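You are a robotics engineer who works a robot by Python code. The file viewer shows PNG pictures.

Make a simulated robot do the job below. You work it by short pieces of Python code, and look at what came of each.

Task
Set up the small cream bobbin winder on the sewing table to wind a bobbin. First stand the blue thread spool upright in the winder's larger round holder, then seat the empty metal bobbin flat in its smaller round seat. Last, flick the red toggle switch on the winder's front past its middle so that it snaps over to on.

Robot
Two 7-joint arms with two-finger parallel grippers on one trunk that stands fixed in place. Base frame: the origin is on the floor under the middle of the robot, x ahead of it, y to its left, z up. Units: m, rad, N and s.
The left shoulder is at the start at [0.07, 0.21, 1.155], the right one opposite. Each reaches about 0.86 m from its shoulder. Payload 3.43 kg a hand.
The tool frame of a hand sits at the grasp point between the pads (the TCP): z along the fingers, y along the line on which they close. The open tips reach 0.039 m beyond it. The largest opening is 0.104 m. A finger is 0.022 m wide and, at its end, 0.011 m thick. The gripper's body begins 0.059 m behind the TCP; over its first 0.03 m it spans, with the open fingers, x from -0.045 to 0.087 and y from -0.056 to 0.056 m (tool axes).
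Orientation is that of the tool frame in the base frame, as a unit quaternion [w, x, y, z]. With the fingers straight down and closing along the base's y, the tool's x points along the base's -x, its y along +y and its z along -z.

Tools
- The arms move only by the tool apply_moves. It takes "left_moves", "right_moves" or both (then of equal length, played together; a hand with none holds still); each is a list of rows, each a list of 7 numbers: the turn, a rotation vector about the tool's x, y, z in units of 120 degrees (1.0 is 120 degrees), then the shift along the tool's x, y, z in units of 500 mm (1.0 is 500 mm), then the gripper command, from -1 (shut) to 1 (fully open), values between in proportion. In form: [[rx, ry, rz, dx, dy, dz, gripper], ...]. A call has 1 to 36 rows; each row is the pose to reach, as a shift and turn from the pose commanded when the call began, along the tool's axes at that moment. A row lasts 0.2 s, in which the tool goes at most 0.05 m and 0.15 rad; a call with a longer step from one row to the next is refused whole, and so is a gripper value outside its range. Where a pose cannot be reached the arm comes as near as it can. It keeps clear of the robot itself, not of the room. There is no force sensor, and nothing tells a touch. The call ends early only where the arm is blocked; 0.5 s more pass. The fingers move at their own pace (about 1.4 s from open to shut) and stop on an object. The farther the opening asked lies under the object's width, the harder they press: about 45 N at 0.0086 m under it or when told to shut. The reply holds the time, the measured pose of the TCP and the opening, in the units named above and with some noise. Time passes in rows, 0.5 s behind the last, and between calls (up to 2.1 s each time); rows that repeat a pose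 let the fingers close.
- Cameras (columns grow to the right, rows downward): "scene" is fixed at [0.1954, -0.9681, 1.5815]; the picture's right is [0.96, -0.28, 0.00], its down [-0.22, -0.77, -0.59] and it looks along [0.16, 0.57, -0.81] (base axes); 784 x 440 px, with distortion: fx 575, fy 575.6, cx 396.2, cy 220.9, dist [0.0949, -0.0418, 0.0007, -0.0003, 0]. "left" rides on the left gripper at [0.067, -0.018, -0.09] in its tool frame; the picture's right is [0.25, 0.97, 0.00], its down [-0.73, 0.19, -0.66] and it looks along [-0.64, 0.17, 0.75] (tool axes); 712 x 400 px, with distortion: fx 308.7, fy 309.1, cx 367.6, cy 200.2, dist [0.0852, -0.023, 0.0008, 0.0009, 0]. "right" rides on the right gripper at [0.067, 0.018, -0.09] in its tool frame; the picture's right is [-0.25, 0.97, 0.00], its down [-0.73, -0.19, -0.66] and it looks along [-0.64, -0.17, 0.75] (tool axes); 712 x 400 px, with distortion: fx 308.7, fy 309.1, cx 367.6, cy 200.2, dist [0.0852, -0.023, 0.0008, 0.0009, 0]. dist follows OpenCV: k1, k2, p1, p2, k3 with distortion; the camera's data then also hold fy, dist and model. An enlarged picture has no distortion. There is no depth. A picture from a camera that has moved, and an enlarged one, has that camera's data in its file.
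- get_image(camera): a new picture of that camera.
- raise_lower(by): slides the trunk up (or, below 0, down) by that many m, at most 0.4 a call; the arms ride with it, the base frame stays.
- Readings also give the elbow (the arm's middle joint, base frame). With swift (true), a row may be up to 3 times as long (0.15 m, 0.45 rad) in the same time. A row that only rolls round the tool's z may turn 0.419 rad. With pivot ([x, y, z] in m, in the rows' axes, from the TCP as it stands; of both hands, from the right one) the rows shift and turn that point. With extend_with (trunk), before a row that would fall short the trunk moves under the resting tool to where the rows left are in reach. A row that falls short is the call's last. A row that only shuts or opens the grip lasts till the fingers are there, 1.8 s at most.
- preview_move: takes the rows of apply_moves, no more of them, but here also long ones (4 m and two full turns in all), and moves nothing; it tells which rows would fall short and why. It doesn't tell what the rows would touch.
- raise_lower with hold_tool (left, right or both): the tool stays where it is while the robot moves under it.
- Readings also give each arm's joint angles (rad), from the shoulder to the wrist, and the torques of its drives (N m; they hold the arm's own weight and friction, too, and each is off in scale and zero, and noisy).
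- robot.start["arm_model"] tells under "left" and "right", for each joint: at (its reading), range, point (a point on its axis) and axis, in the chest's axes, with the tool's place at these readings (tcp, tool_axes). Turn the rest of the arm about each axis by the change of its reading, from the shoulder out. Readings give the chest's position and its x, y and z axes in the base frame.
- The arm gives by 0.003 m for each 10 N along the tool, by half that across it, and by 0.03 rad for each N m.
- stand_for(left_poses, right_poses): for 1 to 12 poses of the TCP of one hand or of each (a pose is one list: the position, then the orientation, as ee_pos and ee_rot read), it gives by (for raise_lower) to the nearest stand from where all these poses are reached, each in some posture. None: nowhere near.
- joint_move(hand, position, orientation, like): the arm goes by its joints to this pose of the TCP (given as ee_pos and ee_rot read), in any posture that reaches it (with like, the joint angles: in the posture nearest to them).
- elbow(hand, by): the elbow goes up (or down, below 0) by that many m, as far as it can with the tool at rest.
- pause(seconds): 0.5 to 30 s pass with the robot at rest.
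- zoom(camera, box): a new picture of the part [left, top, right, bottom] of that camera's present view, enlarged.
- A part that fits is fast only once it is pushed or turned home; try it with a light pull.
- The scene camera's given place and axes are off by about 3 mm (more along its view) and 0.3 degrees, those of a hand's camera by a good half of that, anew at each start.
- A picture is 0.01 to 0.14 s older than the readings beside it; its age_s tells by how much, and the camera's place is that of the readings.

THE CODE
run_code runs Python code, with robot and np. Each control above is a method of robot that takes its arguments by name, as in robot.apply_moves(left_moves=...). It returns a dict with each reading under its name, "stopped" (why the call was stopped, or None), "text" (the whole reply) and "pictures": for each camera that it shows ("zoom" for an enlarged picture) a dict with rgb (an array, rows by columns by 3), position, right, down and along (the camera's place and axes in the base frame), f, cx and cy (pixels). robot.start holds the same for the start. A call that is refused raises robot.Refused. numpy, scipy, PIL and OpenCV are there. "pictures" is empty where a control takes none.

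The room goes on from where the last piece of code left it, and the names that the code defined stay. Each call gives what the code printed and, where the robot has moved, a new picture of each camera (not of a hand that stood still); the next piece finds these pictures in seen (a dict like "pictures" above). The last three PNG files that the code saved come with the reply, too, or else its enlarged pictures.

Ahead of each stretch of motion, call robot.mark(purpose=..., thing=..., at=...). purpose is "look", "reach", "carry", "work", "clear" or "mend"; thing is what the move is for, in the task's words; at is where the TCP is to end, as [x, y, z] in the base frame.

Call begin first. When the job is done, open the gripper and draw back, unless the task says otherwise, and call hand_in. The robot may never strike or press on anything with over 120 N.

Request:
begin()

```text
The code runs in /workdir/runs/start0.
clock: 0.0
left_ee_pos: [0.3084, -0.011, 1.0199]
left_ee_rot: [-0.001, 0.0, 1.0, 0.0]
left_gripper_width: 0.104
left_joint angles: [2.115, 0.086, -1.546, 2.286, -1.244, 0.447, -2.429]
left_joint torques: [13.71, 2.87, 6.24, -1.55, 0.03, 0.02, 0.08]
left_elbow: [0.3746, 0.2101, 1.3383]
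right_ee_pos: [0.3515, -0.3893, 1.0882]
right_ee_rot: [-0.001, 0.0, 1.0, 0.0]
right_gripper_width: 0.1038
right_joint angles: [-0.079, 2.337, 0.22, 2.168, -1.147, 0.661, 2.435]
right_joint torques: [8.13, 11.1, 4.91, -3.0, -0.1, -0.04, -0.01]
right_elbow: [0.1181, -0.461, 1.4018]
trunk travel left (down, up): [-0.65, 0.29]
chest position: [0.0035, -0.0024, 1.1546]
chest axes: [[1.0, 0.0002, -0.0028], [-0.0002, 1.0, 0.0017], [0.0028, -0.0017, 1.0]]
at 0 s; pictures: scene, right, left
```

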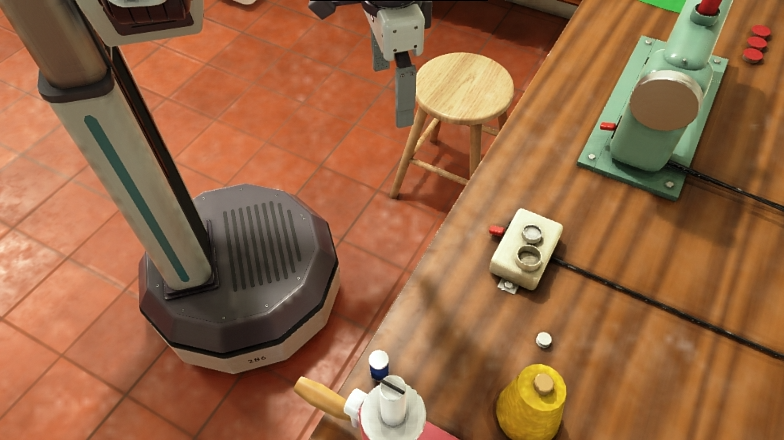

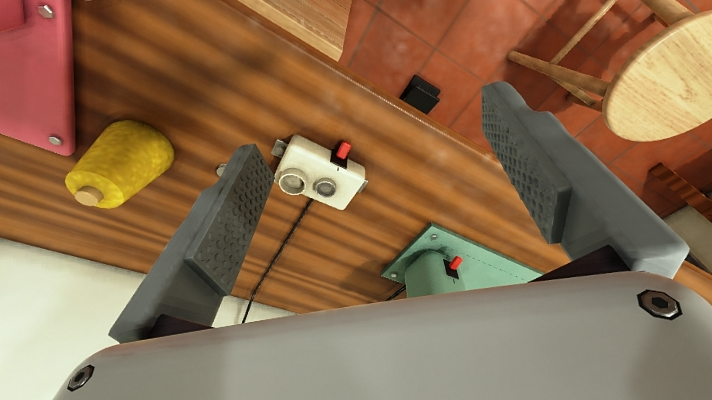

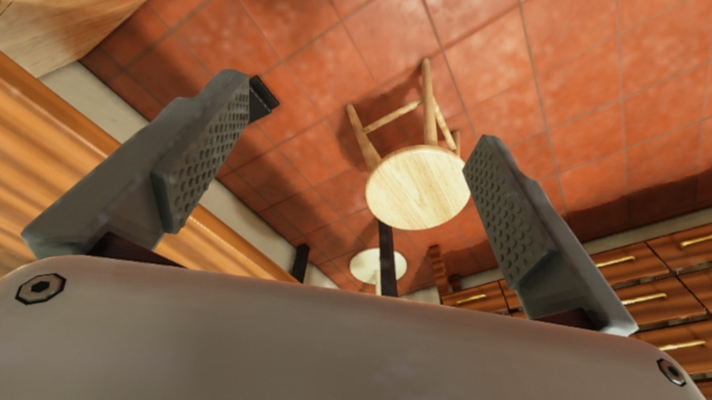

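```python
import json
print(robot.start.keys())
for k,v in robot.start.items():
    if k not in('pictures','text'): print(k, v)
for c,p in robot.start['pictures'].items():
    print(c,{k:(v if k!='rgb' else v.shape) for k,v in p.items()})
z1=robot.zoom(camera='scene',box=[470,190,590,310])
z2=robot.zoom(camera='scene',box=[330,320,450,440])
z3=robot.zoom(camera='scene',box=[505,305,585,385])
for z in (z1,z2,z3):
    print({k:(v if k!='rgb' else v.shape) for k,v in z['pictures']['zoom'].items()})
```

```text
dict_keys(['stopped', 'text', 'clock', 'left_ee_pos', 'left_ee_rot', 'left_gripper_width', 'left_joint angles', 'left_joint torques', 'left_elbow', 'right_ee_pos', 'right_ee_rot', 'right_gripper_width', 'right_joint angles', 'right_joint torques', 'right_elbow', 'trunk travel left (down, up)', 'chest position', 'chest axes', 'pictures', 'arm_model'])
stopped None
clock 0.0
left_ee_pos [0.3084, -0.011, 1.0199]
left_ee_rot [-0.001, 0.0, 1.0, 0.0]
left_gripper_width 0.104
left_joint angles [2.115, 0.086, -1.546, 2.286, -1.244, 0.447, -2.429]
left_joint torques [13.71, 2.87, 6.24, -1.55, 0.03, 0.02, 0.08]
left_elbow [0.3746, 0.2101, 1.3383]
right_ee_pos [0.3515, -0.3893, 1.0882]
right_ee_rot [-0.001, 0.0, 1.0, 0.0]
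right_gripper_width 0.1038
right_joint angles [-0.079, 2.337, 0.22, 2.168, -1.147, 0.661, 2.435]
right_joint torques [8.13, 11.1, 4.91, -3.0, -0.1, -0.04, -0.01]
right_elbow [0.1181, -0.461, 1.4018]
trunk travel left (down, up) [-0.65, 0.29]
chest position [0.0035, -0.0024, 1.1546]
chest axes [[1.0, 0.0002, -0.0028], [-0.0002, 1.0, 0.0017], [0.0028, -0.0017, 1.0]]
arm_model {'left': {'at': [2.11551, 0.08587, -1.54671, 2.28568, -1.24442, 0.44628, -2.4302], 'range': [[-1.15192, 2.96706], [-0.40143, 2.56563], [-2.56563, 2.56563], [0.03491, 2.51327], [-1.46608, 1.46608], [-2.00713, 2.00713], [-3.00197, 3.00197]], 'point': [[0.0668, 0.1408, 0.0002], [0.0668, 0.2115, 0.0001], [0.1574, 0.2207, 0.0553], [0.3707, 0.2121, 0.1862], [0.2772, 0.0138, 0.1348], [0.3022, -0.0077, 0.0667], [0.3024, -0.0078, 0.0117]], 'axis': [[0.0, -1.0, 0.0017], [-0.5205, 0.0015, 0.8538], [-0.8507, -0.0867, -0.5185], [0.5221, -0.0255, -0.8525], [-0.6822, 0.5874, -0.4354], [0.6522, 0.758, 0.0007], [-0.0036, 0.0022, 1.0]], 'slides': [False, False, False, False, False, False, False], 'tcp': [0.3029, -0.0081, -0.1328], 'tool_axes': [[-1.0, -0.0009, -0.0036], [-0.0009, 1.0, -0.0022], [0.0036, -0.0022, -1.0]]}, 'right': {'at': [-0.07906, 2.33647, 0.21921, 2.16735, -1.14738, 0.66235, 2.43508], 'range': [[-1.15192, 2.96706], [-0.40143, 2.56563], [-2.56563, 2.56563], [0.03491, 2.51327], [-1.46608, 1.46608], [-2.00713, 2.00713], [-3.00197, 3.00197]], 'point': [[0.0668, -0.1369, 0.0007], [0.0668, -0.2075, 0.0008], [0.0724, -0.2842, 0.0745], [0.1154, -0.4586, 0.2491], [0.3087, -0.3559, 0.1961], [0.3444, -0.3863, 0.1366], [0.3447, -0.3864, 0.0816]], 'axis': [[0.0, -1.0, 0.0017], [-0.9971, 0.0001, 0.0763], [0.0529, -0.7197, 0.6923], [-0.1632, 0.6777, 0.717], [0.5972, -0.5106, 0.6186], [0.6489, 0.7609, 0.0016], [0.0045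, -0.0017, -1.0]], 'slides': [False, False, False, False, False, False, False], 'tcp': [0.3453, -0.3866, -0.0629], 'tool_axes': [[-1.0, -0.0004, -0.0045], [-0.0003, 1.0, -0.0017], [0.0045, -0.0017, -1.0]]}}
scene {'position': array([ 0.1954, -0.9681,  1.5815]), 'right': array([ 0.9608, -0.2774,  0.    ]), 'down': array([-0.2234, -0.7738, -0.5928]), 'along': array([ 0.1644,  0.5695, -0.8054]), 'f': 575.0, 'cx': 396.2, 'cy': 220.9, 'fy': 575.6, 'dist': array([ 0.0949, -0.0418,  0.0007, -0.0003,  0.    ]), 'model': 'radial', 'age_s': 0.05, 'rgb': (440, 784, 3)}
right {'position': array([ 0.2846, -0.3733,  1.1775]), 'right': array([0.2517, 0.9678, 0.0012]), 'down': array([ 0.7299, -0.1906,  0.6565]), 'along': array([ 0.6357, -0.1643, -0.7543]), 'f': 308.7, 'cx': 367.6, 'cy': 200.2, 'fy': 309.1, 'dist': array([ 0.0852, -0.023 ,  0.0008,  0.0009,  0.    ]), 'model': 'radial', 'age_s': 0.047, 'rgb': (400, 712, 3)}
left {'position': array([ 0.2424, -0.0299,  1.1092]), 'right': array([-2.534e-01,  9.673e-01,  4.000e-04]), 'down': array([0.731 , 0.1912, 0.6551]), 'along': array([ 0.6337,  0.1664, -0.7555]), 'f': 308.7, 'cx': 367.6, 'cy': 200.2, 'fy': 309.1, 'dist': array([ 0.0852, -0.023 ,  0.0008,  0.0009,  0.    ]), 'model': 'radial', 'age_s': 0.051, 'rgb': (400, 712, 3)}
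{'position': array([ 0.1954, -0.9681,  1.5815]), 'right': array([ 0.9608, -0.2774,  0.    ]), 'down': array([-0.2234, -0.7738, -0.5928]), 'along': array([ 0.1644,  0.5695, -0.8054]), 'f': 2134.1, 'cx': -100.5, 'cy': 114.4, 'age_s': 0.05, 'rgb': (443, 784, 3)}
{'position': array([ 0.1954, -0.9681,  1.5815]), 'right': array([ 0.9608, -0.2774,  0.    ]), 'down': array([-0.2234, -0.7738, -0.5928]), 'along': array([ 0.1644,  0.5695, -0.8054]), 'f': 2171.3, 'cx': 415.1, 'cy': -372.3, 'age_s': 0.05, 'rgb': (443, 784, 3)}
{'position': array([ 0.1954, -0.9681,  1.5815]), 'right': array([ 0.9608, -0.2774,  0.    ]), 'down': array([-0.2234, -0.7738, -0.5928]), 'along': array([ 0.1644,  0.5695, -0.8054]), 'f': 3223.4, 'cx': -433.1, 'cy': -465.6, 'age_s': 0.05, 'rgb': (443, 784, 3)}
at 0 s; pictures: 002_zoom.png, 003_zoom.png, 004_zoom.png
```

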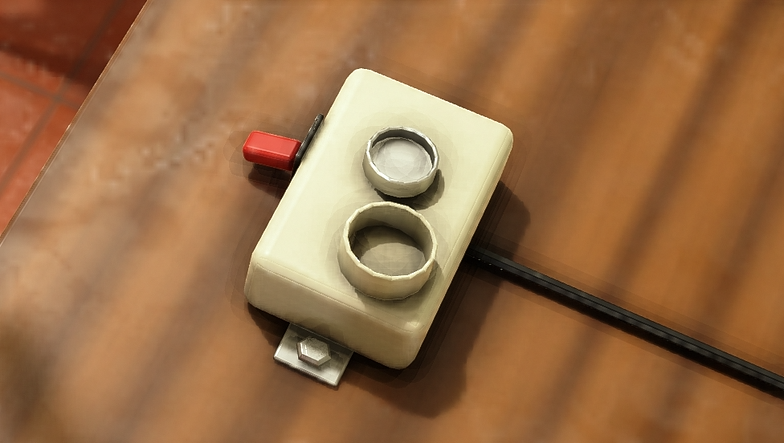

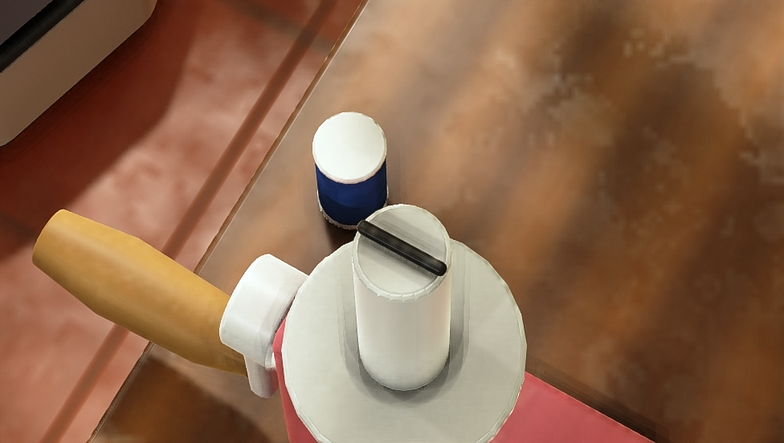

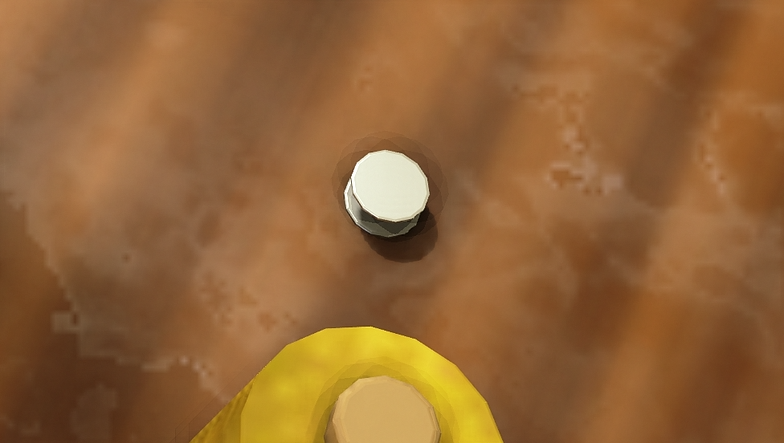

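```python
Z1,Z2,Z3=[z['pictures']['zoom'] for z in (z1,z2,z3)]
r1=robot.zoom(camera='right',box=[260,125,380,215])['pictures']['zoom']
r2=robot.zoom(camera='right',box=[190,135,290,205])['pictures']['zoom']
r3=robot.zoom(camera='right',box=[0,0,260,220])['pictures']['zoom']
for z in (r1,r2,r3):
    print({k:(v if k!='rgb' else v.shape) for k,v in z.items()})
```

```text
{'position': array([ 0.2846, -0.3733,  1.1775]), 'right': array([0.2517, 0.9678, 0.0012]), 'down': array([ 0.7299, -0.1906,  0.6565]), 'along': array([ 0.6357, -0.1643, -0.7543]), 'f': 1370.5, 'cx': 565.3, 'cy': 331.9, 'age_s': 0.047, 'rgb': (398, 712, 3)}
{'position': array([ 0.2846, -0.3733,  1.1775]), 'right': array([0.2517, 0.9678, 0.0012]), 'down': array([ 0.7299, -0.1906,  0.6565]), 'along': array([ 0.6357, -0.1643, -0.7543]), 'f': 1770.3, 'cx': 1074.3, 'cy': 370.5, 'age_s': 0.047, 'rgb': (398, 712, 3)}
{'position': array([ 0.2846, -0.3733,  1.1775]), 'right': array([0.2517, 0.9678, 0.0012]), 'down': array([ 0.7299, -0.1906,  0.6565]), 'along': array([ 0.6357, -0.1643, -0.7543]), 'f': 577.0, 'cx': 653.1, 'cy': 361.1, 'age_s': 0.047, 'rgb': (398, 712, 3)}
at 0 s; pictures: 005_zoom.png, 006_zoom.png, 007_zoom.png
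```

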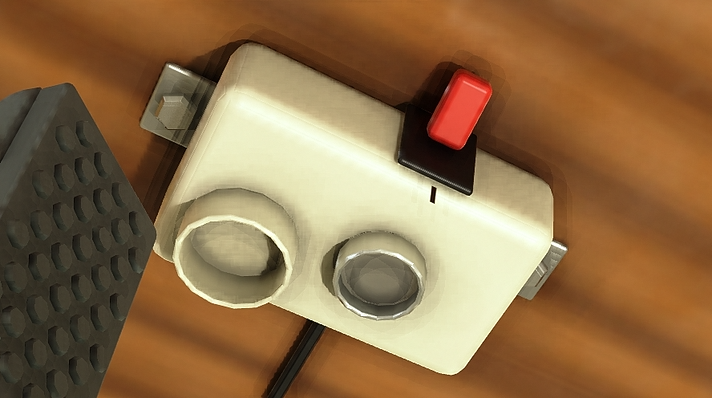

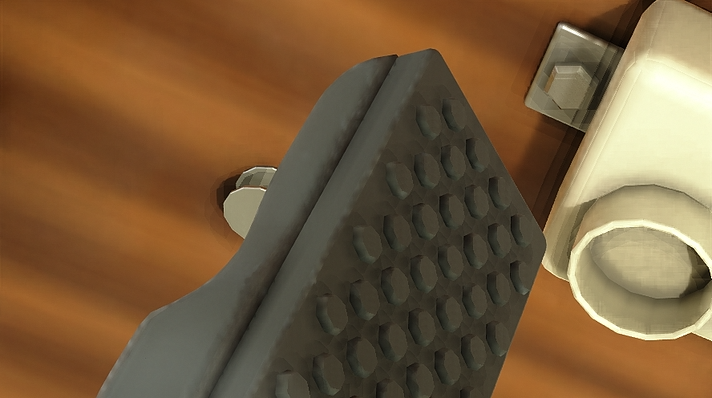

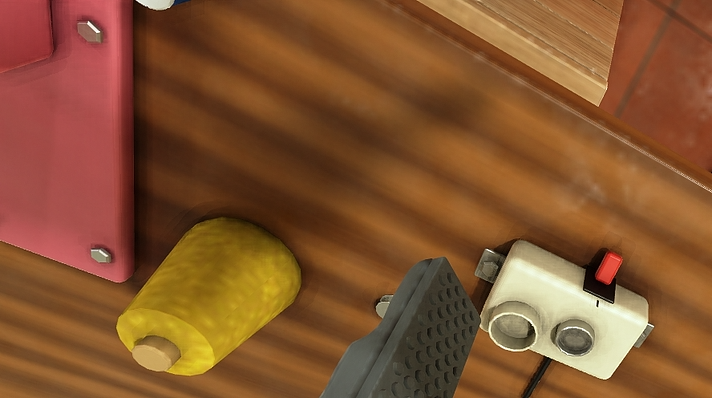

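```python
import cv2
from PIL import Image
from scipy.spatial.transform import Rotation as Rot
def ray(p,u,v):
    if 'dist' in p:
        K=np.array([[p['f'],0,p['cx']],[0,p.get('fy',p['f']),p['cy']],[0,0,1]])
        x,y=cv2.undistortPoints(np.array([[[u,v]]],float),K,np.array(p['dist'],float))[0,0]
    else:
        x,y=(u-p['cx'])/p['f'],(v-p['cy'])/p['f']
    d=x*p['right']+y*p['down']+p['along']
    return np.array(p['position']),d/np.linalg.norm(d)
def proj(p,P):
    P=np.atleast_2d(P)-p['position']
    X=np.stack([P@p['right'],P@p['down'],P@p['along']],1)
    if 'dist' in p:
        K=np.array([[p['f'],0,p['cx']],[0,p.get('fy',p['f']),p['cy']],[0,0,1]])
        return cv2.projectPoints(X,np.zeros(3),np.zeros(3),K,np.array(p['dist'],float))[0][:,0]
    return np.stack([X[:,0]/X[:,2]*p['f']+p['cx'],X[:,1]/X[:,2]*p['f']+p['cy']],1)
def tri(*obs):
    A=np.zeros((3,3));b=np.zeros(3);rs=[]
    for p,u,v in obs:
        o,d=ray(p,u,v);M=np.eye(3)-np.outer(d,d);A+=M;b+=M@o;rs.append((o,M))
    X=np.linalg.solve(A,b)
    return X,[round(float(np.linalg.norm(M@(X-o))),4) for o,M in rs]
def onz(p,u,v,z):
    o,d=ray(p,u,v);return o+d*(z-o[2])/d[2]
np.set_printoptions(precision=4,suppress=True)
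print('big',tri((Z1,389,240),(r1,234,261)))
print('small',tri((Z1,402,155),(r1,379,285)))
print('bolt',tri((Z1,314,350),(r1,171,113)))
print('plate corner a',tri((Z1,275,358),(r1,167,63)))
print('plate corner b',tri((Z1,336,387),(r1,140,126)))
print('bobbin',tri((Z3,390,186),(r2,251,212)))
print('yellow top',tri((robot.start['pictures']['scene'],544,382),(r3,155,354)))
print('switch tip',tri((Z1,249,146),(r1,472,84)))
print('spool',tri((Z2,349,147),(r3,155,-8)))
```

```text
big (array([ 0.5314, -0.5505,  0.8179]), [0.0016, 0.0016])
small (array([ 0.5568, -0.5088,  0.8135]), [0.0018, 0.0018])
bolt (array([ 0.4975, -0.5683,  0.7712]), [0.0015, 0.0015])
plate corner a (array([ 0.482 , -0.5641,  0.7648]), [0.0014, 0.0014])
plate corner b (array([ 0.5026, -0.5845,  0.7643]), [0.001, 0.001])
bobbin (array([ 0.5116, -0.6699,  0.7739]), [0.0019, 0.0019])
yellow top (array([ 0.4451, -0.7619,  0.8804]), [0.001, 0.001])
switch tip (array([ 0.5085, -0.4628,  0.7781]), [0.0011, 0.0011])
spool (array([ 0.2657, -0.648 ,  0.809 ]), [0.0037, 0.0037])
at 0 s; pictures: none, as the robot has not moved
```

```python
Z4=robot.zoom(camera='scene',box=[270,300,600,440])['pictures']['zoom']
r4=robot.zoom(camera='right',box=[0,0,170,170])['pictures']['zoom']
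Z5=robot.zoom(camera='scene',box=[480,205,540,255])['pictures']['zoom']
for z in (Z4,r4,Z5):
    print({k:(v if k!='rgb' else v.shape) for k,v in z.items() if k in('f','cx','cy','rgb')})
```

```text
{'f': 1379.8, 'cx': 300.8, 'cy': -79.0, 'rgb': (443, 784, 3)}
{'f': 756.3, 'cx': 856.2, 'cy': 467.4, 'rgb': (398, 712, 3)}
{'f': 5115.6, 'cx': -616.0, 'cy': 141.0, 'rgb': (443, 784, 3)}
at 0 s; pictures: 008_zoom.png, 009_zoom.png, 010_zoom.png
```

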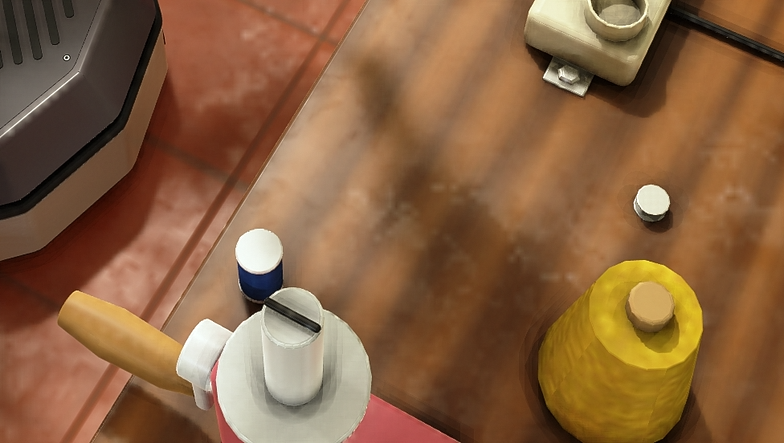

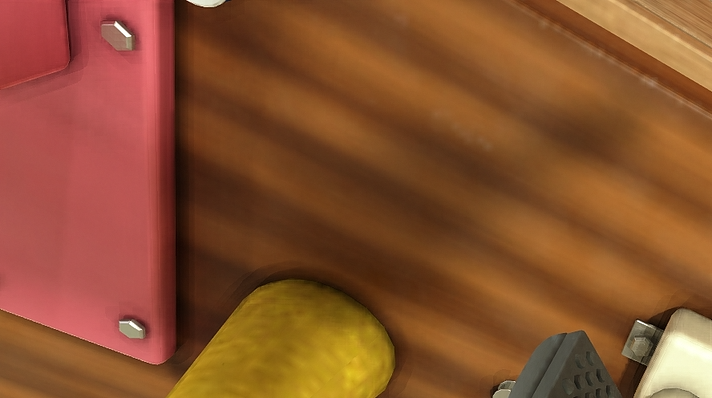

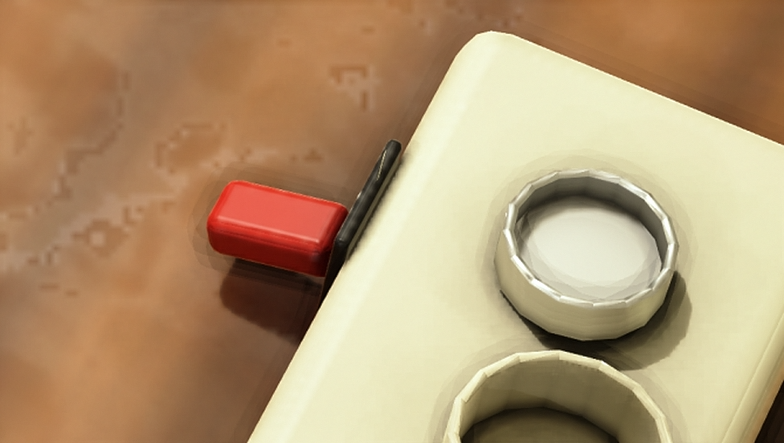

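```python
S0=robot.start['pictures']['scene'];R0=robot.start['pictures']['right']
zt=0.762
e1=onz(S0,550,45,zt);e2=onz(S0,345,385,zt)
print('edge',e1,e2,np.degrees(np.arctan2(*(e1-e2)[1::-1])))
e1=onz(R0,240,5,zt);e2=onz(R0,480,148,zt)
print('edge',e1,e2,np.degrees(np.arctan2(*(e1-e2)[1::-1])))
print('pink edge scene', [onz(Z4,372,394,z) for z in (0.77,0.78,0.79)],[onz(Z4,458,442,z) for z in (0.77,0.78,0.79)])
print('pink edge hand', [onz(r4,170,10,z) for z in (0.77,0.78,0.79)],[onz(r4,170,355,z) for z in (0.77,0.78,0.79)])
print('pink col corner',[onz(r4,68,68,z) for z in (0.78,)])
for z in (0.85,0.9,0.95,1.0,1.05):
    print(z,'white top',onz(Z2,402,252,z),'disk',onz(Z2,403,358,z), 'handle', onz(Z2,50,240,z))
print('spool bottom',onz(Z2,353,197,zt),'top',[onz(Z2,349,147,z) for z in (0.795,0.80,0.805,0.81)])
print('plate top corners',tri((Z5,394,142),(r1,471,194)),tri((Z5,337,246),(r1,397,160)))
print('lever tip top corners',tri((Z5,233,184),(r1,490,90)),tri((Z5,211,222),(r1,459,73)))
print('lever root top corners',tri((Z5,345,208),(r1,461,148)),tri((Z5,322,247),(r1,430,134)))
print('body corners',tri((Z1,360,72),(r1,549,235)),tri((Z1,510,130),(r1,452,372)),tri((Z1,257,260),(r1,232,92)))
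```

```text
edge [ 0.8302 -0.0138  0.762 ] [ 0.2093 -0.652   0.762 ] 45.78540857307322
edge [ 0.3172 -0.5296  0.762 ] [ 0.5755 -0.2698  0.762 ] -134.83142570047798
pink edge scene [array([ 0.3059, -0.7348,  0.77  ]), array([ 0.3046, -0.7377,  0.78  ]), array([ 0.3032, -0.7406,  0.79  ])] [array([ 0.3448, -0.7744,  0.77  ]), array([ 0.343 , -0.7768,  0.78  ]), array([ 0.3411, -0.7791,  0.79  ])]
pink edge hand [array([ 0.2725, -0.7011,  0.77  ]), array([ 0.2728, -0.6931,  0.78  ]), array([ 0.2731, -0.685 ,  0.79  ])] [array([ 0.4274, -0.8578,  0.77  ]), array([ 0.4239, -0.8459,  0.78  ]), array([ 0.4204, -0.834 ,  0.79  ])]
pink col corner [array([ 0.2802, -0.76  ,  0.78  ])]
0.85 white top [ 0.2661 -0.7067  0.85  ] disk [ 0.2565 -0.7418  0.85  ] handle [ 0.1502 -0.6688  0.85  ]
0.9 white top [ 0.2613 -0.7246  0.9   ] disk [ 0.2523 -0.7573  0.9   ] handle [ 0.1532 -0.6893  0.9   ]
0.95 white top [ 0.2565 -0.7425  0.95  ] disk [ 0.2481 -0.7728  0.95  ] handle [ 0.1563 -0.7097  0.95  ]
1.0 white top [ 0.2516 -0.7603  1.    ] disk [ 0.244  -0.7882  1.    ] handle [ 0.1594 -0.7302  1.    ]
1.05 white top [ 0.2468 -0.7782  1.05  ] disk [ 0.2398 -0.8037  1.05  ] handle [ 0.1625 -0.7506  1.05  ]
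spool bottom [ 0.2622 -0.6486  0.762 ] top [array([ 0.2633, -0.6419,  0.795 ]), array([ 0.2628, -0.6439,  0.8   ]), array([ 0.2624, -0.646 ,  0.805 ]), array([ 0.262 , -0.6481,  0.81  ])]
plate top corners (array([ 0.5367, -0.4703,  0.8009]), [0.0017, 0.0017]) (array([ 0.5171, -0.4898,  0.8013]), [0.0015, 0.0015])
lever tip top corners (array([ 0.5122, -0.4573,  0.7794]), [0.0018, 0.0018]) (array([ 0.5038, -0.4652,  0.78  ]), [0.0025, 0.0025])
lever root top corners (array([ 0.5284, -0.4721,  0.7849]), [0.0019, 0.0019]) (array([ 0.5199, -0.4802,  0.7862]), [0.0021, 0.0021])
body corners (array([ 0.5646, -0.4502,  0.7962]), [0.0028, 0.0028]) (array([ 0.6153, -0.5017,  0.7993]), [0.0026, 0.0026]) (array([ 0.4811, -0.5331,  0.7982]), [0.0014, 0.0014])
at 0 s; pictures: none, as the robot has not moved
```

```python
U=np.array([1,1,0])/2**.5; N=np.array([-1,1,0])/2**.5; ZZ=np.array([0,0,1.])
def q2R(q): return Rot.from_quat([q[1],q[2],q[3],q[0]])
def R2q(R):
    q=R.as_quat(); return [float(q[3]),float(q[0]),float(q[1]),float(q[2])]
RD=q2R([0,0,1,0])
def yaw(d): return Rot.from_euler('z',d,degrees=True)*RD
def g(w): return float(np.clip(2*w/0.104-1,-1,1))
cmd={'p':np.array(robot.start['right_ee_pos']),'R':q2R(robot.start['right_ee_rot']),'g':1.0}
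def rows_of(poses):
    out=[]
    for p,R,gr in poses:
        rv=(cmd['R'].inv()*R).as_rotvec()/np.radians(120)
        d=cmd['R'].inv().apply(np.array(p)-cmd['p'])/0.5
        out.append([*map(float,rv),*map(float,d),float(gr)])
    return out
def curve(ctrl,R1,g1,n,gspan=(0,1),rspan=(0,1),ease=True):
    # Bezier from the commanded pose through control points, eased in arc length
    P=np.array([cmd['p']]+[np.array(c,float) for c in ctrl]);k=len(P)-1
    from math import comb
    t=np.linspace(0,1,400)[:,None]
    B=sum(comb(k,i)*t**i*(1-t)**(k-i)*P[i] for i in range(k+1))
    L=np.r_[0,np.cumsum(np.linalg.norm(np.diff(B,axis=0),axis=1))]
    rv=(cmd['R'].inv()*R1).as_rotvec();out=[]
    for i in range(1,n+1):
        a=i/n; s=(0.35*a+0.65*(1-np.cos(np.pi*a))/2) if ease else a
        p=np.array([np.interp(s*L[-1],L,B[:,j]) for j in range(3)]) if L[-1]>1e-9 else P[-1]
        sr=np.clip((s-rspan[0])/(rspan[1]-rspan[0]),0,1); sg=np.clip((a-gspan[0])/(gspan[1]-gspan[0]),0,1)
        out.append((p,cmd['R']*Rot.from_rotvec(rv*sr),cmd['g']+(g1-cmd['g'])*sg))
    return out
def steps(poses):
    ps=[(cmd['p'],cmd['R'],0)]+poses
    return max(np.linalg.norm(b[0]-a[0]) for a,b in zip(ps,ps[1:])),max((a[1].inv()*b[1]).magnitude() for a,b in zip(ps,ps[1:]))
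def go(poses,**kw):
    global last
    r=robot.apply_moves(right_moves=rows_of(poses),**kw); last=r
    cmd['p'],cmd['R'],cmd['g']=np.array(poses[-1][0]),poses[-1][1],poses[-1][2]
    print('stopped',r['stopped'],'t',r['clock'],'pos',r['right_ee_pos'],'err',np.array(r['right_ee_pos'])-cmd['p'],
          'rot err',(q2R(r['right_ee_rot'])*cmd['R'].inv()).as_rotvec(),'w',r['right_gripper_width'])
    print('q',r['right_joint angles'],'tq',r['right_joint torques'],'elbow',r['right_elbow'],'chest',r['chest position'])
    return r
def pv(poses): print(robot.preview_move(right_moves=rows_of(poses))['text'])
P1=curve([[0.29,-0.60,1.07],[0.265,-0.640,0.94]],yaw(-45),g(0.06),10)
print(steps(P1))
pv(P1+[(np.array(p),yaw(a),0) for p,a in [([0.262,-0.648,0.826],-45),([0.262,-0.648,0.9],-45),([0.531,-0.55,0.92],-45),([0.531,-0.55,0.86],-45),([0.531,-0.55,0.92],-45),([0.512,-0.67,0.9],-45),([0.512,-0.67,0.805],-45),([0.512,-0.67,0.92],-45),([0.557,-0.509,0.92],-90),([0.557,-0.509,0.85],-90),([0.557,-0.509,0.9],-90),([0.508,-0.461,0.88],-45),([0.508,-0.461,0.805],-45)]])
```

```text
(np.float64(0.04360218130324391), 0.10636721112461693)
right hand would fall short: row 16, 17, 18, 19, 20, 21, 22, 23 (row 16: joint 1, 7 at its end (1 is at the shoulder); short by 0.027 m and 0.0 rad; another posture of the arm reaches the last pose; with extend_with the robot looks for a place from which the rows are in reach)
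at 0 s; pictures: scene
```

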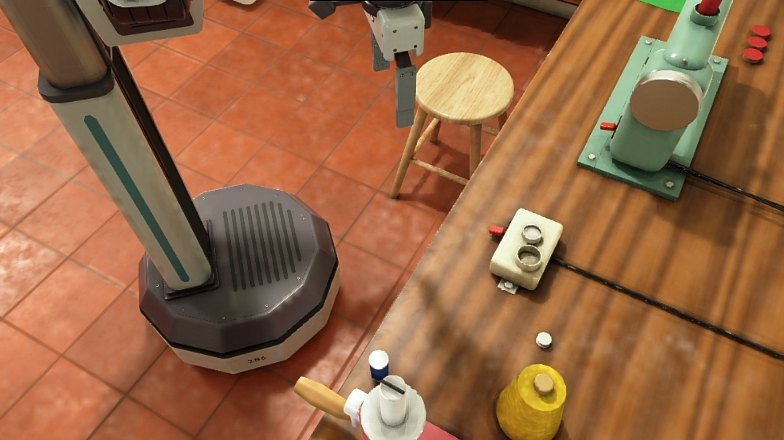

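```python
AM=robot.start['arm_model']['right']
q0=np.array(AM['at']);PT=np.array(AM['point']);AX=np.array(AM['axis']);AX/=np.linalg.norm(AX,axis=1)[:,None];RNG=np.array(AM['range'])
CH=np.array(robot.start['chest position']);CA=np.array(robot.start['chest axes']).T
def fk(q,dz=0):
    R=np.eye(3);t=np.zeros(3);pts=[]
    for i in range(7):
        pts.append(R@PT[i]+t)
        Ri=Rot.from_rotvec(AX[i]*(q[i]-q0[i])).as_matrix()
        t=t+R@(PT[i]-Ri@PT[i]);R=R@Ri
    p=R@np.array(AM['tcp'])+t;T=R@np.array(AM['tool_axes']).T
    c=CH+[0,0,dz]
    return CA@p+c,Rot.from_matrix(CA@T),np.array(pts)@CA.T+c
from scipy.optimize import least_squares
def ik(p,R,qi,dz=0,w=0.003):
    def f(q):
        a,b,_=fk(q,dz);return np.r_[a-p,0.3*(b*R.inv()).as_rotvec(),w*(q-qi)]
    s=least_squares(f,np.clip(qi,RNG[:,0]+.021,RNG[:,1]-.021),bounds=(RNG[:,0]+.02,RNG[:,1]-.02))
    return s.x,np.linalg.norm(s.fun[:6])
print(fk(q0)[0])
for name,p in [('spool',[0.262,-0.648,0.826]),('big',[0.531,-0.55,0.86]),('bob',[0.512,-0.67,0.805]),('bobup',[0.512,-0.67,0.9]),('seat',[0.557,-0.509,0.85]),('sw',[0.508,-0.461,0.805])]:
    for a in (-90,-45,-20,0,30,45,60,90,135):
        qi=q0.copy();qi[6]=min(2.9,q0[6]-np.radians(a))
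        q,e=ik(np.array(p),yaw(a),qi)
        print(name,a,np.round(q,2),round(e,4),np.round(fk(q)[2][3],2))
```

```text
[ 0.3487 -0.3888  1.0901]
spool -90 [ 0.69  1.71 -1.1   1.5  -1.18  0.14  2.98] 0.0009 [ 0.07 -0.57  1.18]
spool -45 [-0.2   1.92 -0.68  1.59 -0.68  0.33  2.44] 0.0001 [ 0.11 -0.55  1.25]
spool -20 [-0.24  1.94 -0.68  1.59 -0.63  0.34  2.02] 0.0001 [ 0.12 -0.55  1.26]
spool 0 [-0.24  1.94 -0.68  1.59 -0.63  0.34  1.67] 0.0001 [ 0.12 -0.55  1.26]
spool 30 [-0.24  1.94 -0.68  1.59 -0.63  0.34  1.15] 0.0001 [ 0.12 -0.55  1.26]
spool 45 [-0.24  1.94 -0.68  1.59 -0.63  0.34  0.89] 0.0001 [ 0.12 -0.55  1.26]
spool 60 [-0.24  1.94 -0.68  1.59 -0.63  0.34  0.63] 0.0001 [ 0.12 -0.55  1.26]
spool 90 [-0.24  1.94 -0.68  1.59 -0.63  0.34  0.1 ] 0.0001 [ 0.12 -0.55  1.26]
spool 135 [-0.24  1.94 -0.68  1.59 -0.63  0.34 -0.68] 0.0001 [ 0.12 -0.55  1.26]
big -90 [-1.13  2.18  0.68  0.98 -1.24  0.55  2.98] 0.0867 [ 0.28 -0.49  1.23]
big -45 [-1.13  2.44  0.07  1.13 -0.47  0.73  2.96] 0.0004 [ 0.33 -0.44  1.24]
big -20 [-1.13  2.44  0.07  1.13 -0.47  0.74  2.53] 0.0003 [ 0.33 -0.44  1.24]
big 0 [-1.13  2.44  0.07  1.13 -0.47  0.74  2.18] 0.0003 [ 0.33 -0.44  1.24]
big 30 [-1.13  2.44  0.07  1.13 -0.47  0.74  1.66] 0.0003 [ 0.33 -0.44  1.24]
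big 45 [-1.13  2.44  0.07  1.13 -0.47  0.74  1.4 ] 0.0003 [ 0.33 -0.44  1.24]
big 60 [-1.13  2.44  0.07  1.13 -0.47  0.74  1.14] 0.0003 [ 0.33 -0.44  1.24]
big 90 [-1.13  2.44  0.07  1.13 -0.47  0.74  0.61] 0.0003 [ 0.33 -0.44  1.24]
big 135 [-1.13  2.44  0.07  1.13 -0.47  0.73 -0.18] 0.0003 [ 0.33 -0.44  1.24]
bob -90 [-1.13  2.02  0.52  1.   -0.97  0.48  2.98] 0.0978 [ 0.23 -0.52  1.2 ]
bob -45 [-1.13  2.29 -0.12  1.08 -0.23  0.68  2.92] 0.0597 [ 0.29 -0.48  1.23]
bob -20 [-1.13  2.29 -0.12  1.08 -0.23  0.68  2.49] 0.0597 [ 0.29 -0.48  1.23]
bob 0 [-1.13  2.29 -0.12  1.08 -0.23  0.68  2.14] 0.0597 [ 0.29 -0.48  1.23]
bob 30 [-1.13  2.29 -0.12  1.08 -0.23  0.68  1.62] 0.0597 [ 0.29 -0.48  1.23]
bob 45 [-1.13  2.29 -0.12  1.08 -0.23  0.68  1.35] 0.0597 [ 0.29 -0.48  1.23]
bob 60 [-1.13  2.29 -0.12  1.08 -0.23  0.68  1.09] 0.0597 [ 0.29 -0.48  1.23]
bob 90 [-1.13  2.29 -0.12  1.08 -0.23  0.68  0.57] 0.0597 [ 0.29 -0.48  1.23]
bob 135 [-1.13  2.29 -0.12  1.08 -0.23  0.68 -0.22] 0.0596 [ 0.29 -0.48  1.23]
bobup -90 [-1.13  2.19  0.47  0.79 -1.1   0.66  2.98] 0.0471 [ 0.28 -0.49  1.22]
bobup -45 [-1.13  2.36 -0.21  0.85 -0.17  0.99  2.98] 0.0173 [ 0.31 -0.46  1.23]
bobup -20 [-1.13  2.37 -0.25  0.85 -0.11  1.    2.6 ] 0.0172 [ 0.31 -0.46  1.23]
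bobup 0 [-1.13  2.37 -0.25  0.85 -0.11  1.    2.25] 0.0172 [ 0.31 -0.46  1.23]
bobup 30 [-1.13  2.37 -0.25  0.85 -0.11  1.    1.72] 0.0172 [ 0.31 -0.46  1.23]
bobup 45 [-1.13  2.37 -0.25  0.85 -0.11  1.    1.46] 0.0172 [ 0.31 -0.46  1.23]
bobup 60 [-1.13  2.37 -0.25  0.85 -0.11  1.    1.2 ] 0.0172 [ 0.31 -0.46  1.23]
bobup 90 [-1.13  2.37 -0.25  0.85 -0.11  1.    0.68] 0.0171 [ 0.31 -0.46  1.23]
bobup 135 [-1.13  2.37 -0.25  0.85 -0.11  1.   -0.11] 0.0171 [ 0.31 -0.46  1.23]
seat -90 [-1.13  2.25  0.68  0.98 -1.25  0.59  2.98] 0.1167 [ 0.3  -0.47  1.23]
seat -45 [-1.13  2.46  0.19  1.2  -0.57  0.64  2.98] 0.014 [ 0.34 -0.43  1.25]
seat -20 [-1.13  2.55 -0.02  1.2  -0.29  0.7   2.74] 0.0081 [ 0.35 -0.41  1.25]
seat 0 [-1.13  2.55 -0.02  1.2  -0.29  0.7   2.39] 0.0081 [ 0.35 -0.41  1.25]
seat 30 [-1.13  2.55 -0.02  1.2  -0.29  0.7   1.87] 0.0081 [ 0.35 -0.41  1.25]
seat 45 [-1.13  2.55 -0.02  1.2  -0.29  0.7   1.61] 0.0081 [ 0.35 -0.41  1.25]
seat 60 [-1.13  2.55 -0.02  1.2  -0.29  0.7   1.34] 0.0081 [ 0.35 -0.41  1.25]
seat 90 [-1.13  2.55 -0.02  1.2  -0.29  0.7   0.82] 0.008 [ 0.35 -0.41  1.25]
seat 135 [-1.13  2.55 -0.02  1.2  -0.29  0.7   0.03] 0.008 [ 0.35 -0.41  1.25]
sw -90 [ 1.36  0.82 -1.49  0.73 -1.45  0.02  2.98] 0.0485 [ 0.33 -0.45  1.1 ]
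sw -45 [-1.13  2.33  0.35  1.48 -0.68  0.36  2.98] 0.0183 [ 0.31 -0.46  1.24]
sw -20 [-1.13  2.52  0.04  1.47 -0.32  0.45  2.79] 0.0008 [ 0.35 -0.42  1.25]
sw 0 [-1.13  2.52  0.04  1.47 -0.32  0.45  2.44] 0.0008 [ 0.35 -0.42  1.25]
sw 30 [-1.13  2.52  0.04  1.47 -0.32  0.45  1.92] 0.0008 [ 0.35 -0.42  1.25]
sw 45 [-1.13  2.52  0.04  1.47 -0.32  0.45  1.65] 0.0008 [ 0.35 -0.42  1.25]
sw 60 [-1.13  2.52  0.04  1.47 -0.32  0.45  1.39] 0.0008 [ 0.35 -0.42  1.25]
sw 90 [-1.13  2.52  0.04  1.47 -0.32  0.45  0.87] 0.0007 [ 0.35 -0.42  1.25]
sw 135 [-1.13  2.52  0.04  1.47 -0.32  0.45  0.08] 0.0007 [ 0.35 -0.42  1.25]
at 0 s; pictures: none, as the robot has not moved
```

```python
def tl(a,t):  # yaw a, fingers leaned by t degrees toward the tool's -x
    return yaw(a)*Rot.from_euler('y',-t,degrees=True)
print(tl(-45,15).as_matrix())
rng=np.random.default_rng(0)
def best(p,R,dz):
    res=[]
    for qi in ([0.3,1.7,-0.8,1.0,-0.8,0.3,2.5],[-0.2,1.9,-0.4,1.0,-0.5,0.5,2.5],[0.9,1.0,-1.2,0.9,-0.8,0.3,2.5]):
        q,e=ik(np.array(p),R,np.array(qi,float),dz,w=0.0005);res.append((e,q))
    return min(res,key=lambda x:x[0])
for name,p in [('bob',[0.512,-0.67,0.805]),('bobup',[0.512,-0.67,0.9]),('seat',[0.557,-0.509,0.85]),('sw',[0.508,-0.461,0.805])]:
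    for dz in (0,-0.1):
        for t in (0,10,20):
            e,q=best(p,tl(-45,t),dz)
            print(name,dz,t,np.round(q,2),round(e,4))
for t in (0,10,20):
    ps=[list(p)+R2q(tl(-45,t)) for p in ([0.262,-0.648,0.826],[0.531,-0.55,0.86],[0.531,-0.55,0.92],[0.512,-0.67,0.805],[0.512,-0.67,0.9],[0.557,-0.509,0.85],[0.508,-0.461,0.805])]
    print(t,robot.stand_for(right_poses=ps)['text'])
```

```text
[[-0.683   0.7071  0.183 ]
 [ 0.683   0.7071 -0.183 ]
 [-0.2588  0.     -0.9659]]
bob 0 0 [ 1.44  0.78 -2.55  0.28 -0.9   0.93  2.27] 0.0217
bob 0 10 [ 1.48  0.87 -2.21  0.4  -1.    0.53  2.13] 0.0
bob 0 20 [ 1.28  1.13 -1.46  0.83 -1.07 -0.15  2.03] 0.0
bob -0.1 0 [-1.13  2.36 -0.22  0.83 -0.17  1.01  2.98] 0.0156
bob -0.1 10 [-1.07  2.31 -0.04  0.94 -0.44  0.74  2.78] 0.0
bob -0.1 20 [-0.93  2.25 -0.03  1.18 -0.46  0.4   2.77] 0.0
bobup 0 0 [-1.13  2.36 -0.21  0.85 -0.17  0.99  2.98] 0.0173
bobup 0 10 [-1.08  2.31 -0.03  0.94 -0.44  0.74  2.78] 0.0
bobup 0 20 [-0.94  2.25 -0.03  1.18 -0.46  0.4   2.78] 0.0
bobup -0.1 0 [-1.1   2.41 -0.24  0.6  -0.34  1.3   2.84] 0.0
bobup -0.1 10 [-0.88  2.38 -0.16  0.93 -0.53  0.9   2.72] 0.0
bobup -0.1 20 [-0.71  2.32 -0.12  1.17 -0.59  0.54  2.71] 0.0
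seat 0 0 [ 1.56  0.79 -1.76  0.68 -1.45  0.15  2.25] 0.0
seat 0 10 [ 1.44  0.95 -1.44  1.05 -1.44 -0.21  2.43] 0.0
seat 0 20 [ 1.35  1.04 -1.36  1.3  -1.37 -0.41  2.56] 0.0
seat -0.1 0 [-0.96  2.54  0.08  1.16 -0.62  0.84  2.96] 0.0
seat -0.1 10 [-0.88  2.47  0.17  1.36 -0.7   0.52  2.98] 0.0
seat -0.1 20 [ 1.82  1.03 -1.78  1.37 -1.45 -0.19  2.68] 0.0
sw 0 0 [ 1.35  0.99 -1.48  1.22 -1.45 -0.08  2.58] 0.0
sw 0 10 [ 1.25  1.05 -1.35  1.44 -1.42 -0.31  2.71] 0.0
sw 0 20 [ 1.19  1.09 -1.33  1.61 -1.37 -0.51  2.81] 0.0
sw -0.1 0 [ 1.84  0.99 -1.95  1.36 -1.45  0.17  2.7 ] 0.0
sw -0.1 10 [ 1.79  1.07 -1.84  1.56 -1.45 -0.06  2.84] 0.0
sw -0.1 20 [ 1.74  1.11 -1.78  1.73 -1.45 -0.28  2.97] 0.0
0 by: None
10 by: -0.1
20 by: -0.1
at 0 s; pictures: scene
```

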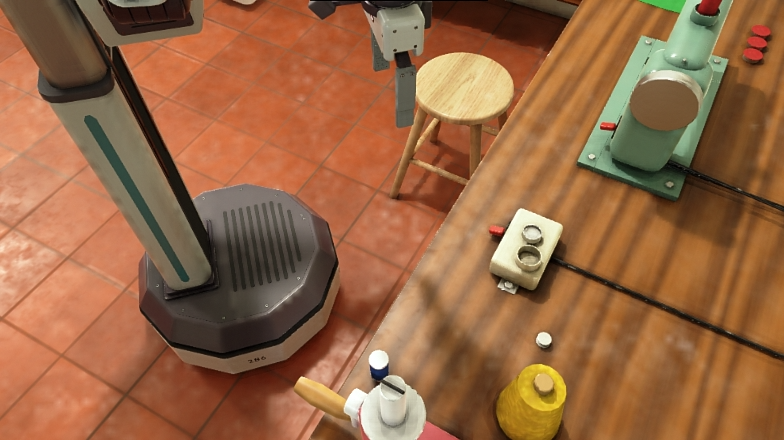

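```python
G1=robot.zoom(camera='scene',box=[340,0,460,135])['pictures']['zoom']
G2=robot.zoom(camera='right',box=[90,120,300,360])['pictures']['zoom']
G3=robot.zoom(camera='right',box=[460,60,712,300])['pictures']['zoom']
Tp=np.array(robot.start['right_ee_pos']);TR=q2R(robot.start['right_ee_rot'])
def draw(p,segs,name,scale=1):
    im=cv2.resize(np.ascontiguousarray(p['rgb']),None,fx=scale,fy=scale,interpolation=cv2.INTER_CUBIC)
    for pts,col in segs:
        uv=(proj(p,np.array(pts))+0.5)*scale-0.5
        if len(uv)==1: cv2.circle(im,tuple(np.round(uv[0]).astype(int)),3,col,1,cv2.LINE_AA)
        else: cv2.polylines(im,[np.round(uv*16).astype(np.int32)],False,col,1,cv2.LINE_AA,4)
    Image.fromarray(im).save(name)
def fingers(Tp,TR,w):
    segs=[]
    for s in (1,-1):
        y=s*w/2;y2=s*(w/2+0.011)
        segs.append((Tp+TR.apply([[.011,y,0],[.011,y,.039],[-.011,y,.039],[-.011,y,0],[.011,y,0]]),(0,255,0)))
        segs.append((Tp+TR.apply([[.011,y,.039],[.011,y2,.039],[-.011,y2,.039],[-.011,y,.039]]),(255,255,0)))
    return segs
for i,p in enumerate((G1,G2,G3)): draw(p,fingers(Tp,TR,0.104),f'g{i}.png',1.5)
```

```text
at 0 s; pictures: g0.png, g1.png, g2.png
```

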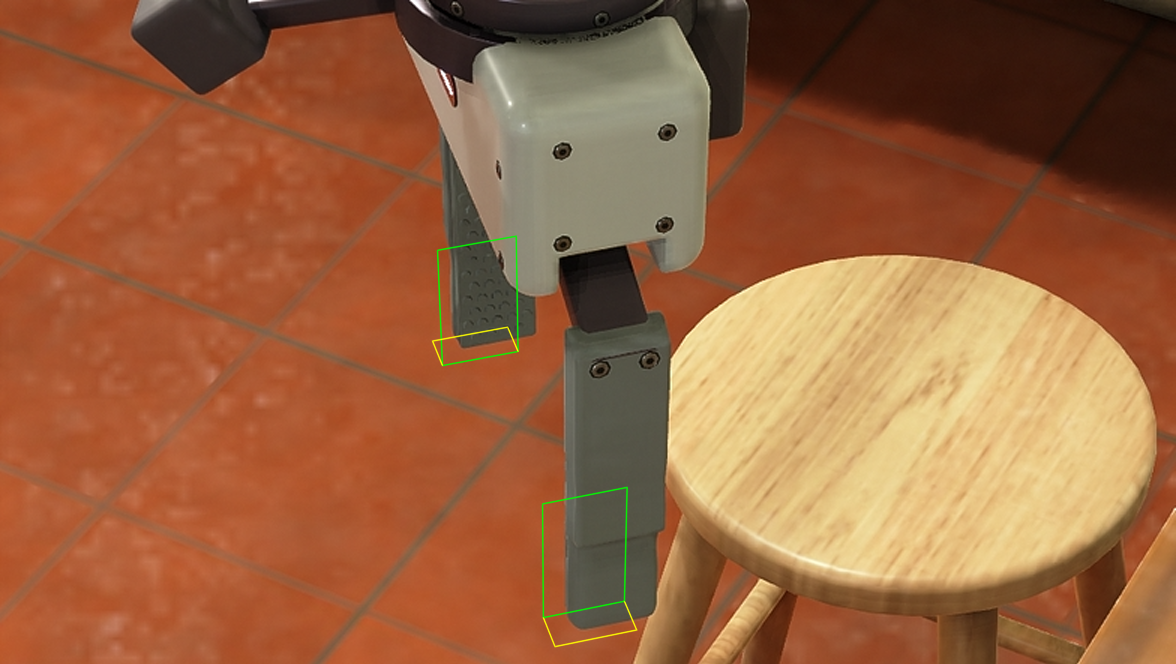

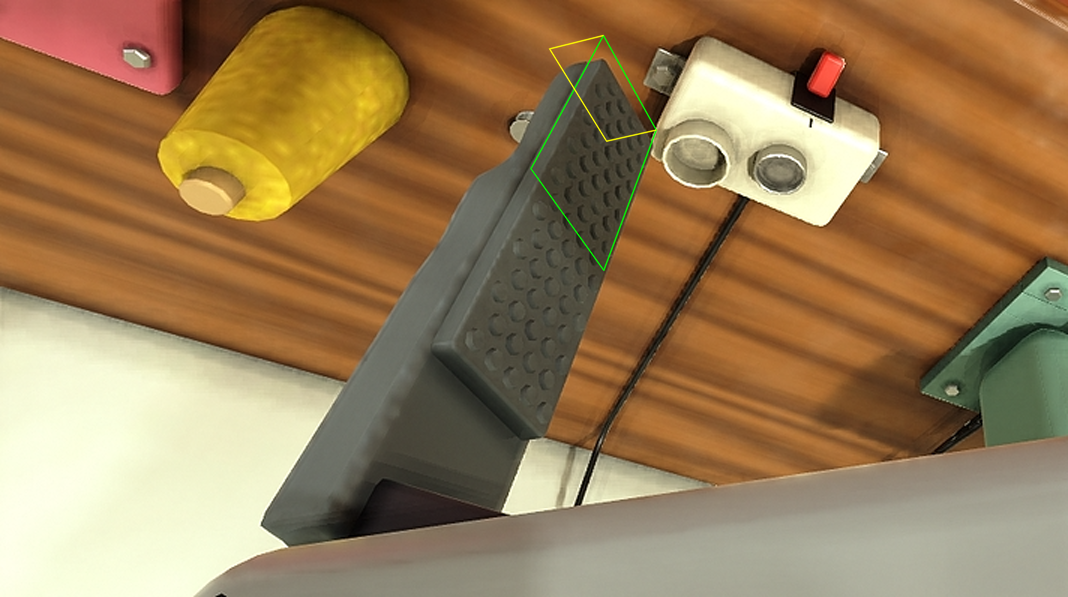

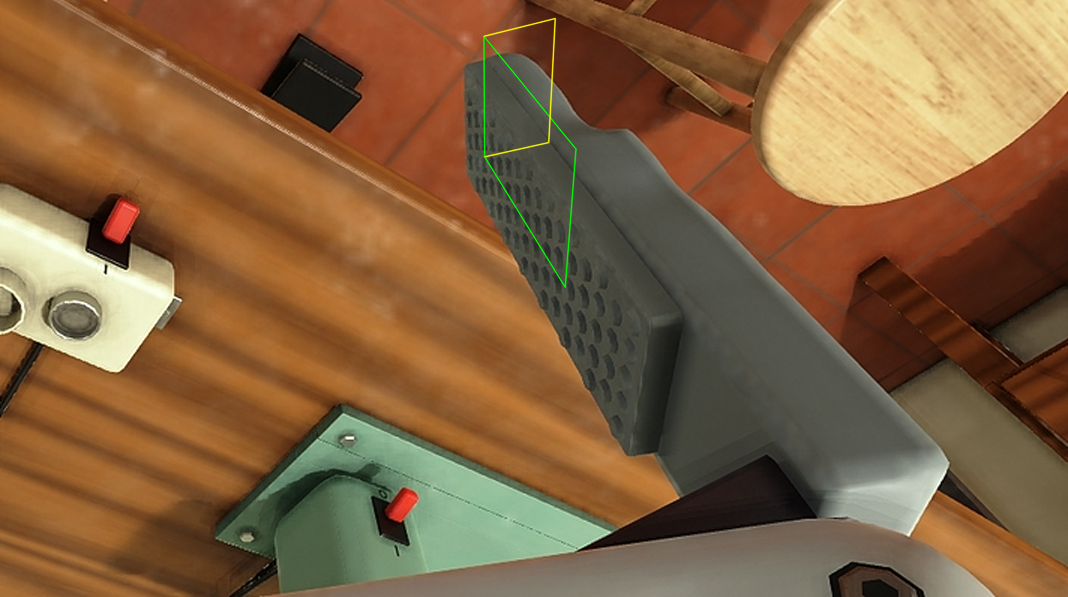

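```python
def dense(way):
    out=[];p0,R0_=cmd['p'],cmd['R']
    for p,R in way: out.append((np.array(p,float),R,0))
    return out
for dz in (0.10,0.15,0.20):
  for tb in (10,15):
    way=[([0.29,-0.55,0.95],yaw(-25)),([0.262,-0.648,0.92],yaw(-45)),([0.262,-0.648,0.826],yaw(-45)),([0.262,-0.648,0.9],yaw(-45)),([0.4,-0.6,0.92],yaw(-45)),([0.531,-0.55,0.92],yaw(-45)),([0.531,-0.55,0.86],yaw(-45)),([0.531,-0.55,0.92],yaw(-45)),
         ([0.505,-0.663,0.9],tl(-45,tb)),([0.505,-0.663,0.805],tl(-45,tb)),([0.505,-0.663,0.92],tl(-45,tb)),([0.55,-0.502,0.92],tl(-45,tb)),([0.55,-0.502,0.85],tl(-45,tb)),([0.55,-0.502,0.9],tl(-45,tb)),([0.503,-0.456,0.88],tl(-45,tb)),([0.503,-0.456,0.805],tl(-45,tb))]
    print(dz,tb,robot.preview_move(right_moves=rows_of([(np.array(p)+[0,0,dz],R,0) for p,R in way]))['text'])
```

```text
0.1 10 every row is in reach
0.1 15 every row is in reach
0.15 10 every row is in reach
0.15 15 every row is in reach
0.2 10 right hand would fall short: row 6, 7, 8, 9 (row 6: joint 2 at its end (1 is at the shoulder); short by 0.039 m and 0.0 rad; another posture of the arm reaches the last pose; with extend_with the robot looks for a place from which the rows are in reach)
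0.2 15 right hand would fall short: row 6, 7, 8 (row 6: joint 2 at its end (1 is at the shoulder); short by 0.039 m and 0.0 rad; another posture of the arm reaches the last pose; with extend_with the robot looks for a place from which the rows are in reach)
at 0 s; pictures: scene
```

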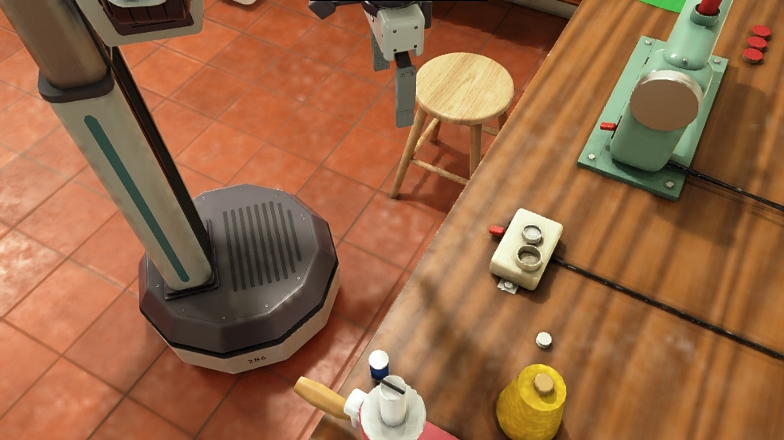

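```python
robot.mark(purpose='reach',thing='blue thread spool',at=[0.262,-0.640,0.92])
r=robot.raise_lower(by=-0.12)
print(r['text'])
RA=robot.get_image(camera='right')['pictures']['right']
cmd['p']=cmd['p']+[0,0,-0.12]
print(np.array(r['right_ee_pos'])-cmd['p'])
P1=curve([[0.28,-0.58,0.97],[0.262,-0.640,0.92]],yaw(-45),g(0.055),9)
print(steps(P1))
r=go(P1)
```

```text
clock: 2.1
left_ee_pos: [0.3083, -0.0114, 0.9006]
left_ee_rot: [-0.001, 0.0, 1.0, 0.0]
left_gripper_width: 0.104
left_joint angles: [2.117, 0.086, -1.548, 2.283, -1.243, 0.449, -2.433]
left_joint torques: [13.35, 2.56, 5.94, -2.34, 0.02, -0.09, 0.06]
left_elbow: [0.3732, 0.2099, 1.2204]
right_ee_pos: [0.3519, -0.3886, 0.9696]
right_ee_rot: [-0.001, 0.0, 1.0, 0.0]
right_gripper_width: 0.1038
right_joint angles: [-0.08, 2.337, 0.222, 2.164, -1.148, 0.665, 2.433]
right_joint torques: [7.78, 10.01, 5.04, -2.64, 0.03, -0.09, -0.01]
right_elbow: [0.1182, -0.4569, 1.2832]
trunk travel left (down, up): [-0.53, 0.41]
chest position: [0.0026, -0.0026, 1.0345]
chest axes: [[1.0, 0.0, -0.0027], [0.0, 1.0, 0.0016], [0.0027, -0.0016, 1.0]]
[0.0004 0.0007 0.0014]
(np.float64(0.04166750490381449), 0.11919255217163446)
stopped None t 5.1 pos [0.259, -0.639, 0.9231] err [-0.003   0.001   0.0031] rot err [0.0015 0.0037 0.0058] w 0.055
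q [0.185, 2.199, -0.553, 1.609, -1.222, 0.602, 2.262] tq [4.65, 18.67, 5.04, -2.25, -0.19, -0.09, 0.06] elbow [0.0581, -0.5055, 1.232] chest [0.003, -0.0034, 1.0345]
at 5 s; pictures: scene, right, left
```

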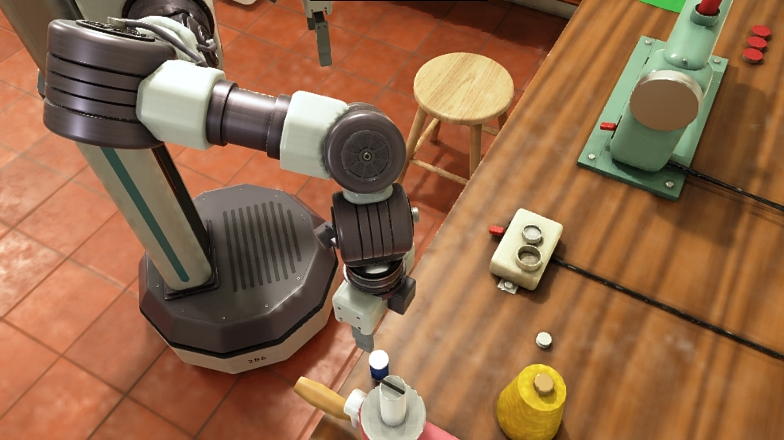

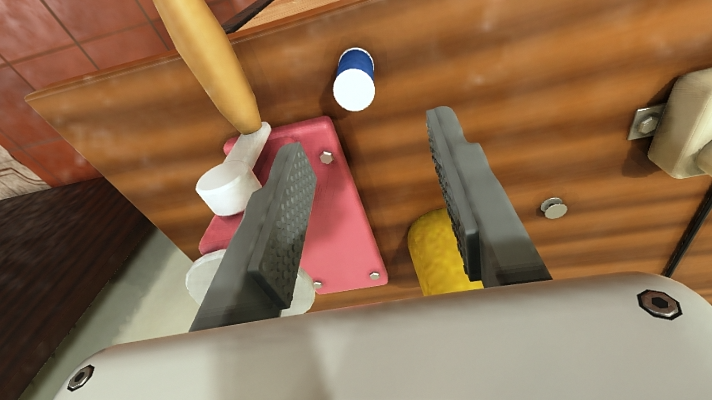

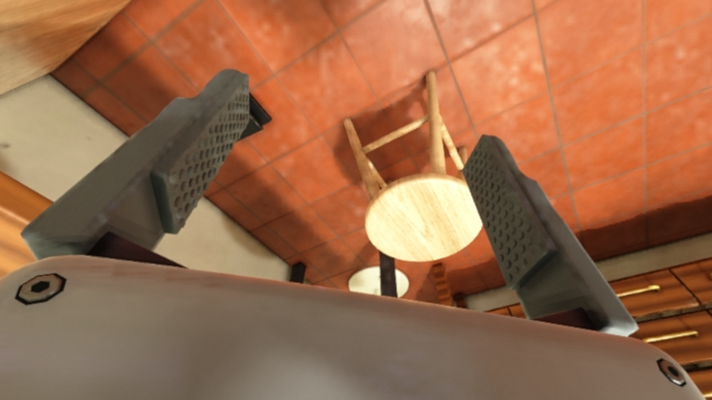

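```python
RB=seen['right'];SB=seen['scene'];stB=dict(last)
def zm(c,b): return robot.zoom(camera=c,box=b)['pictures']['zoom']
b1=zm('right',[300,35,410,125])
b2=zm('right',[500,60,712,240])
b3=zm('right',[230,90,530,300])
print(RB['position'],RB['right'],RB['down'],RB['along'])
print(stB['right_ee_pos'],stB['right_ee_rot'])
```

```text
[ 0.2244 -0.5794  1.0117] [ 0.8613  0.5081 -0.0012] [ 0.3851 -0.6513  0.6538] [ 0.3315 -0.5636 -0.7567]
[0.259, -0.639, 0.9231] [-0.002, 0.38, 0.925, 0.0]
at 5 s; pictures: 031_zoom.png, 032_zoom.png, 033_zoom.png
```

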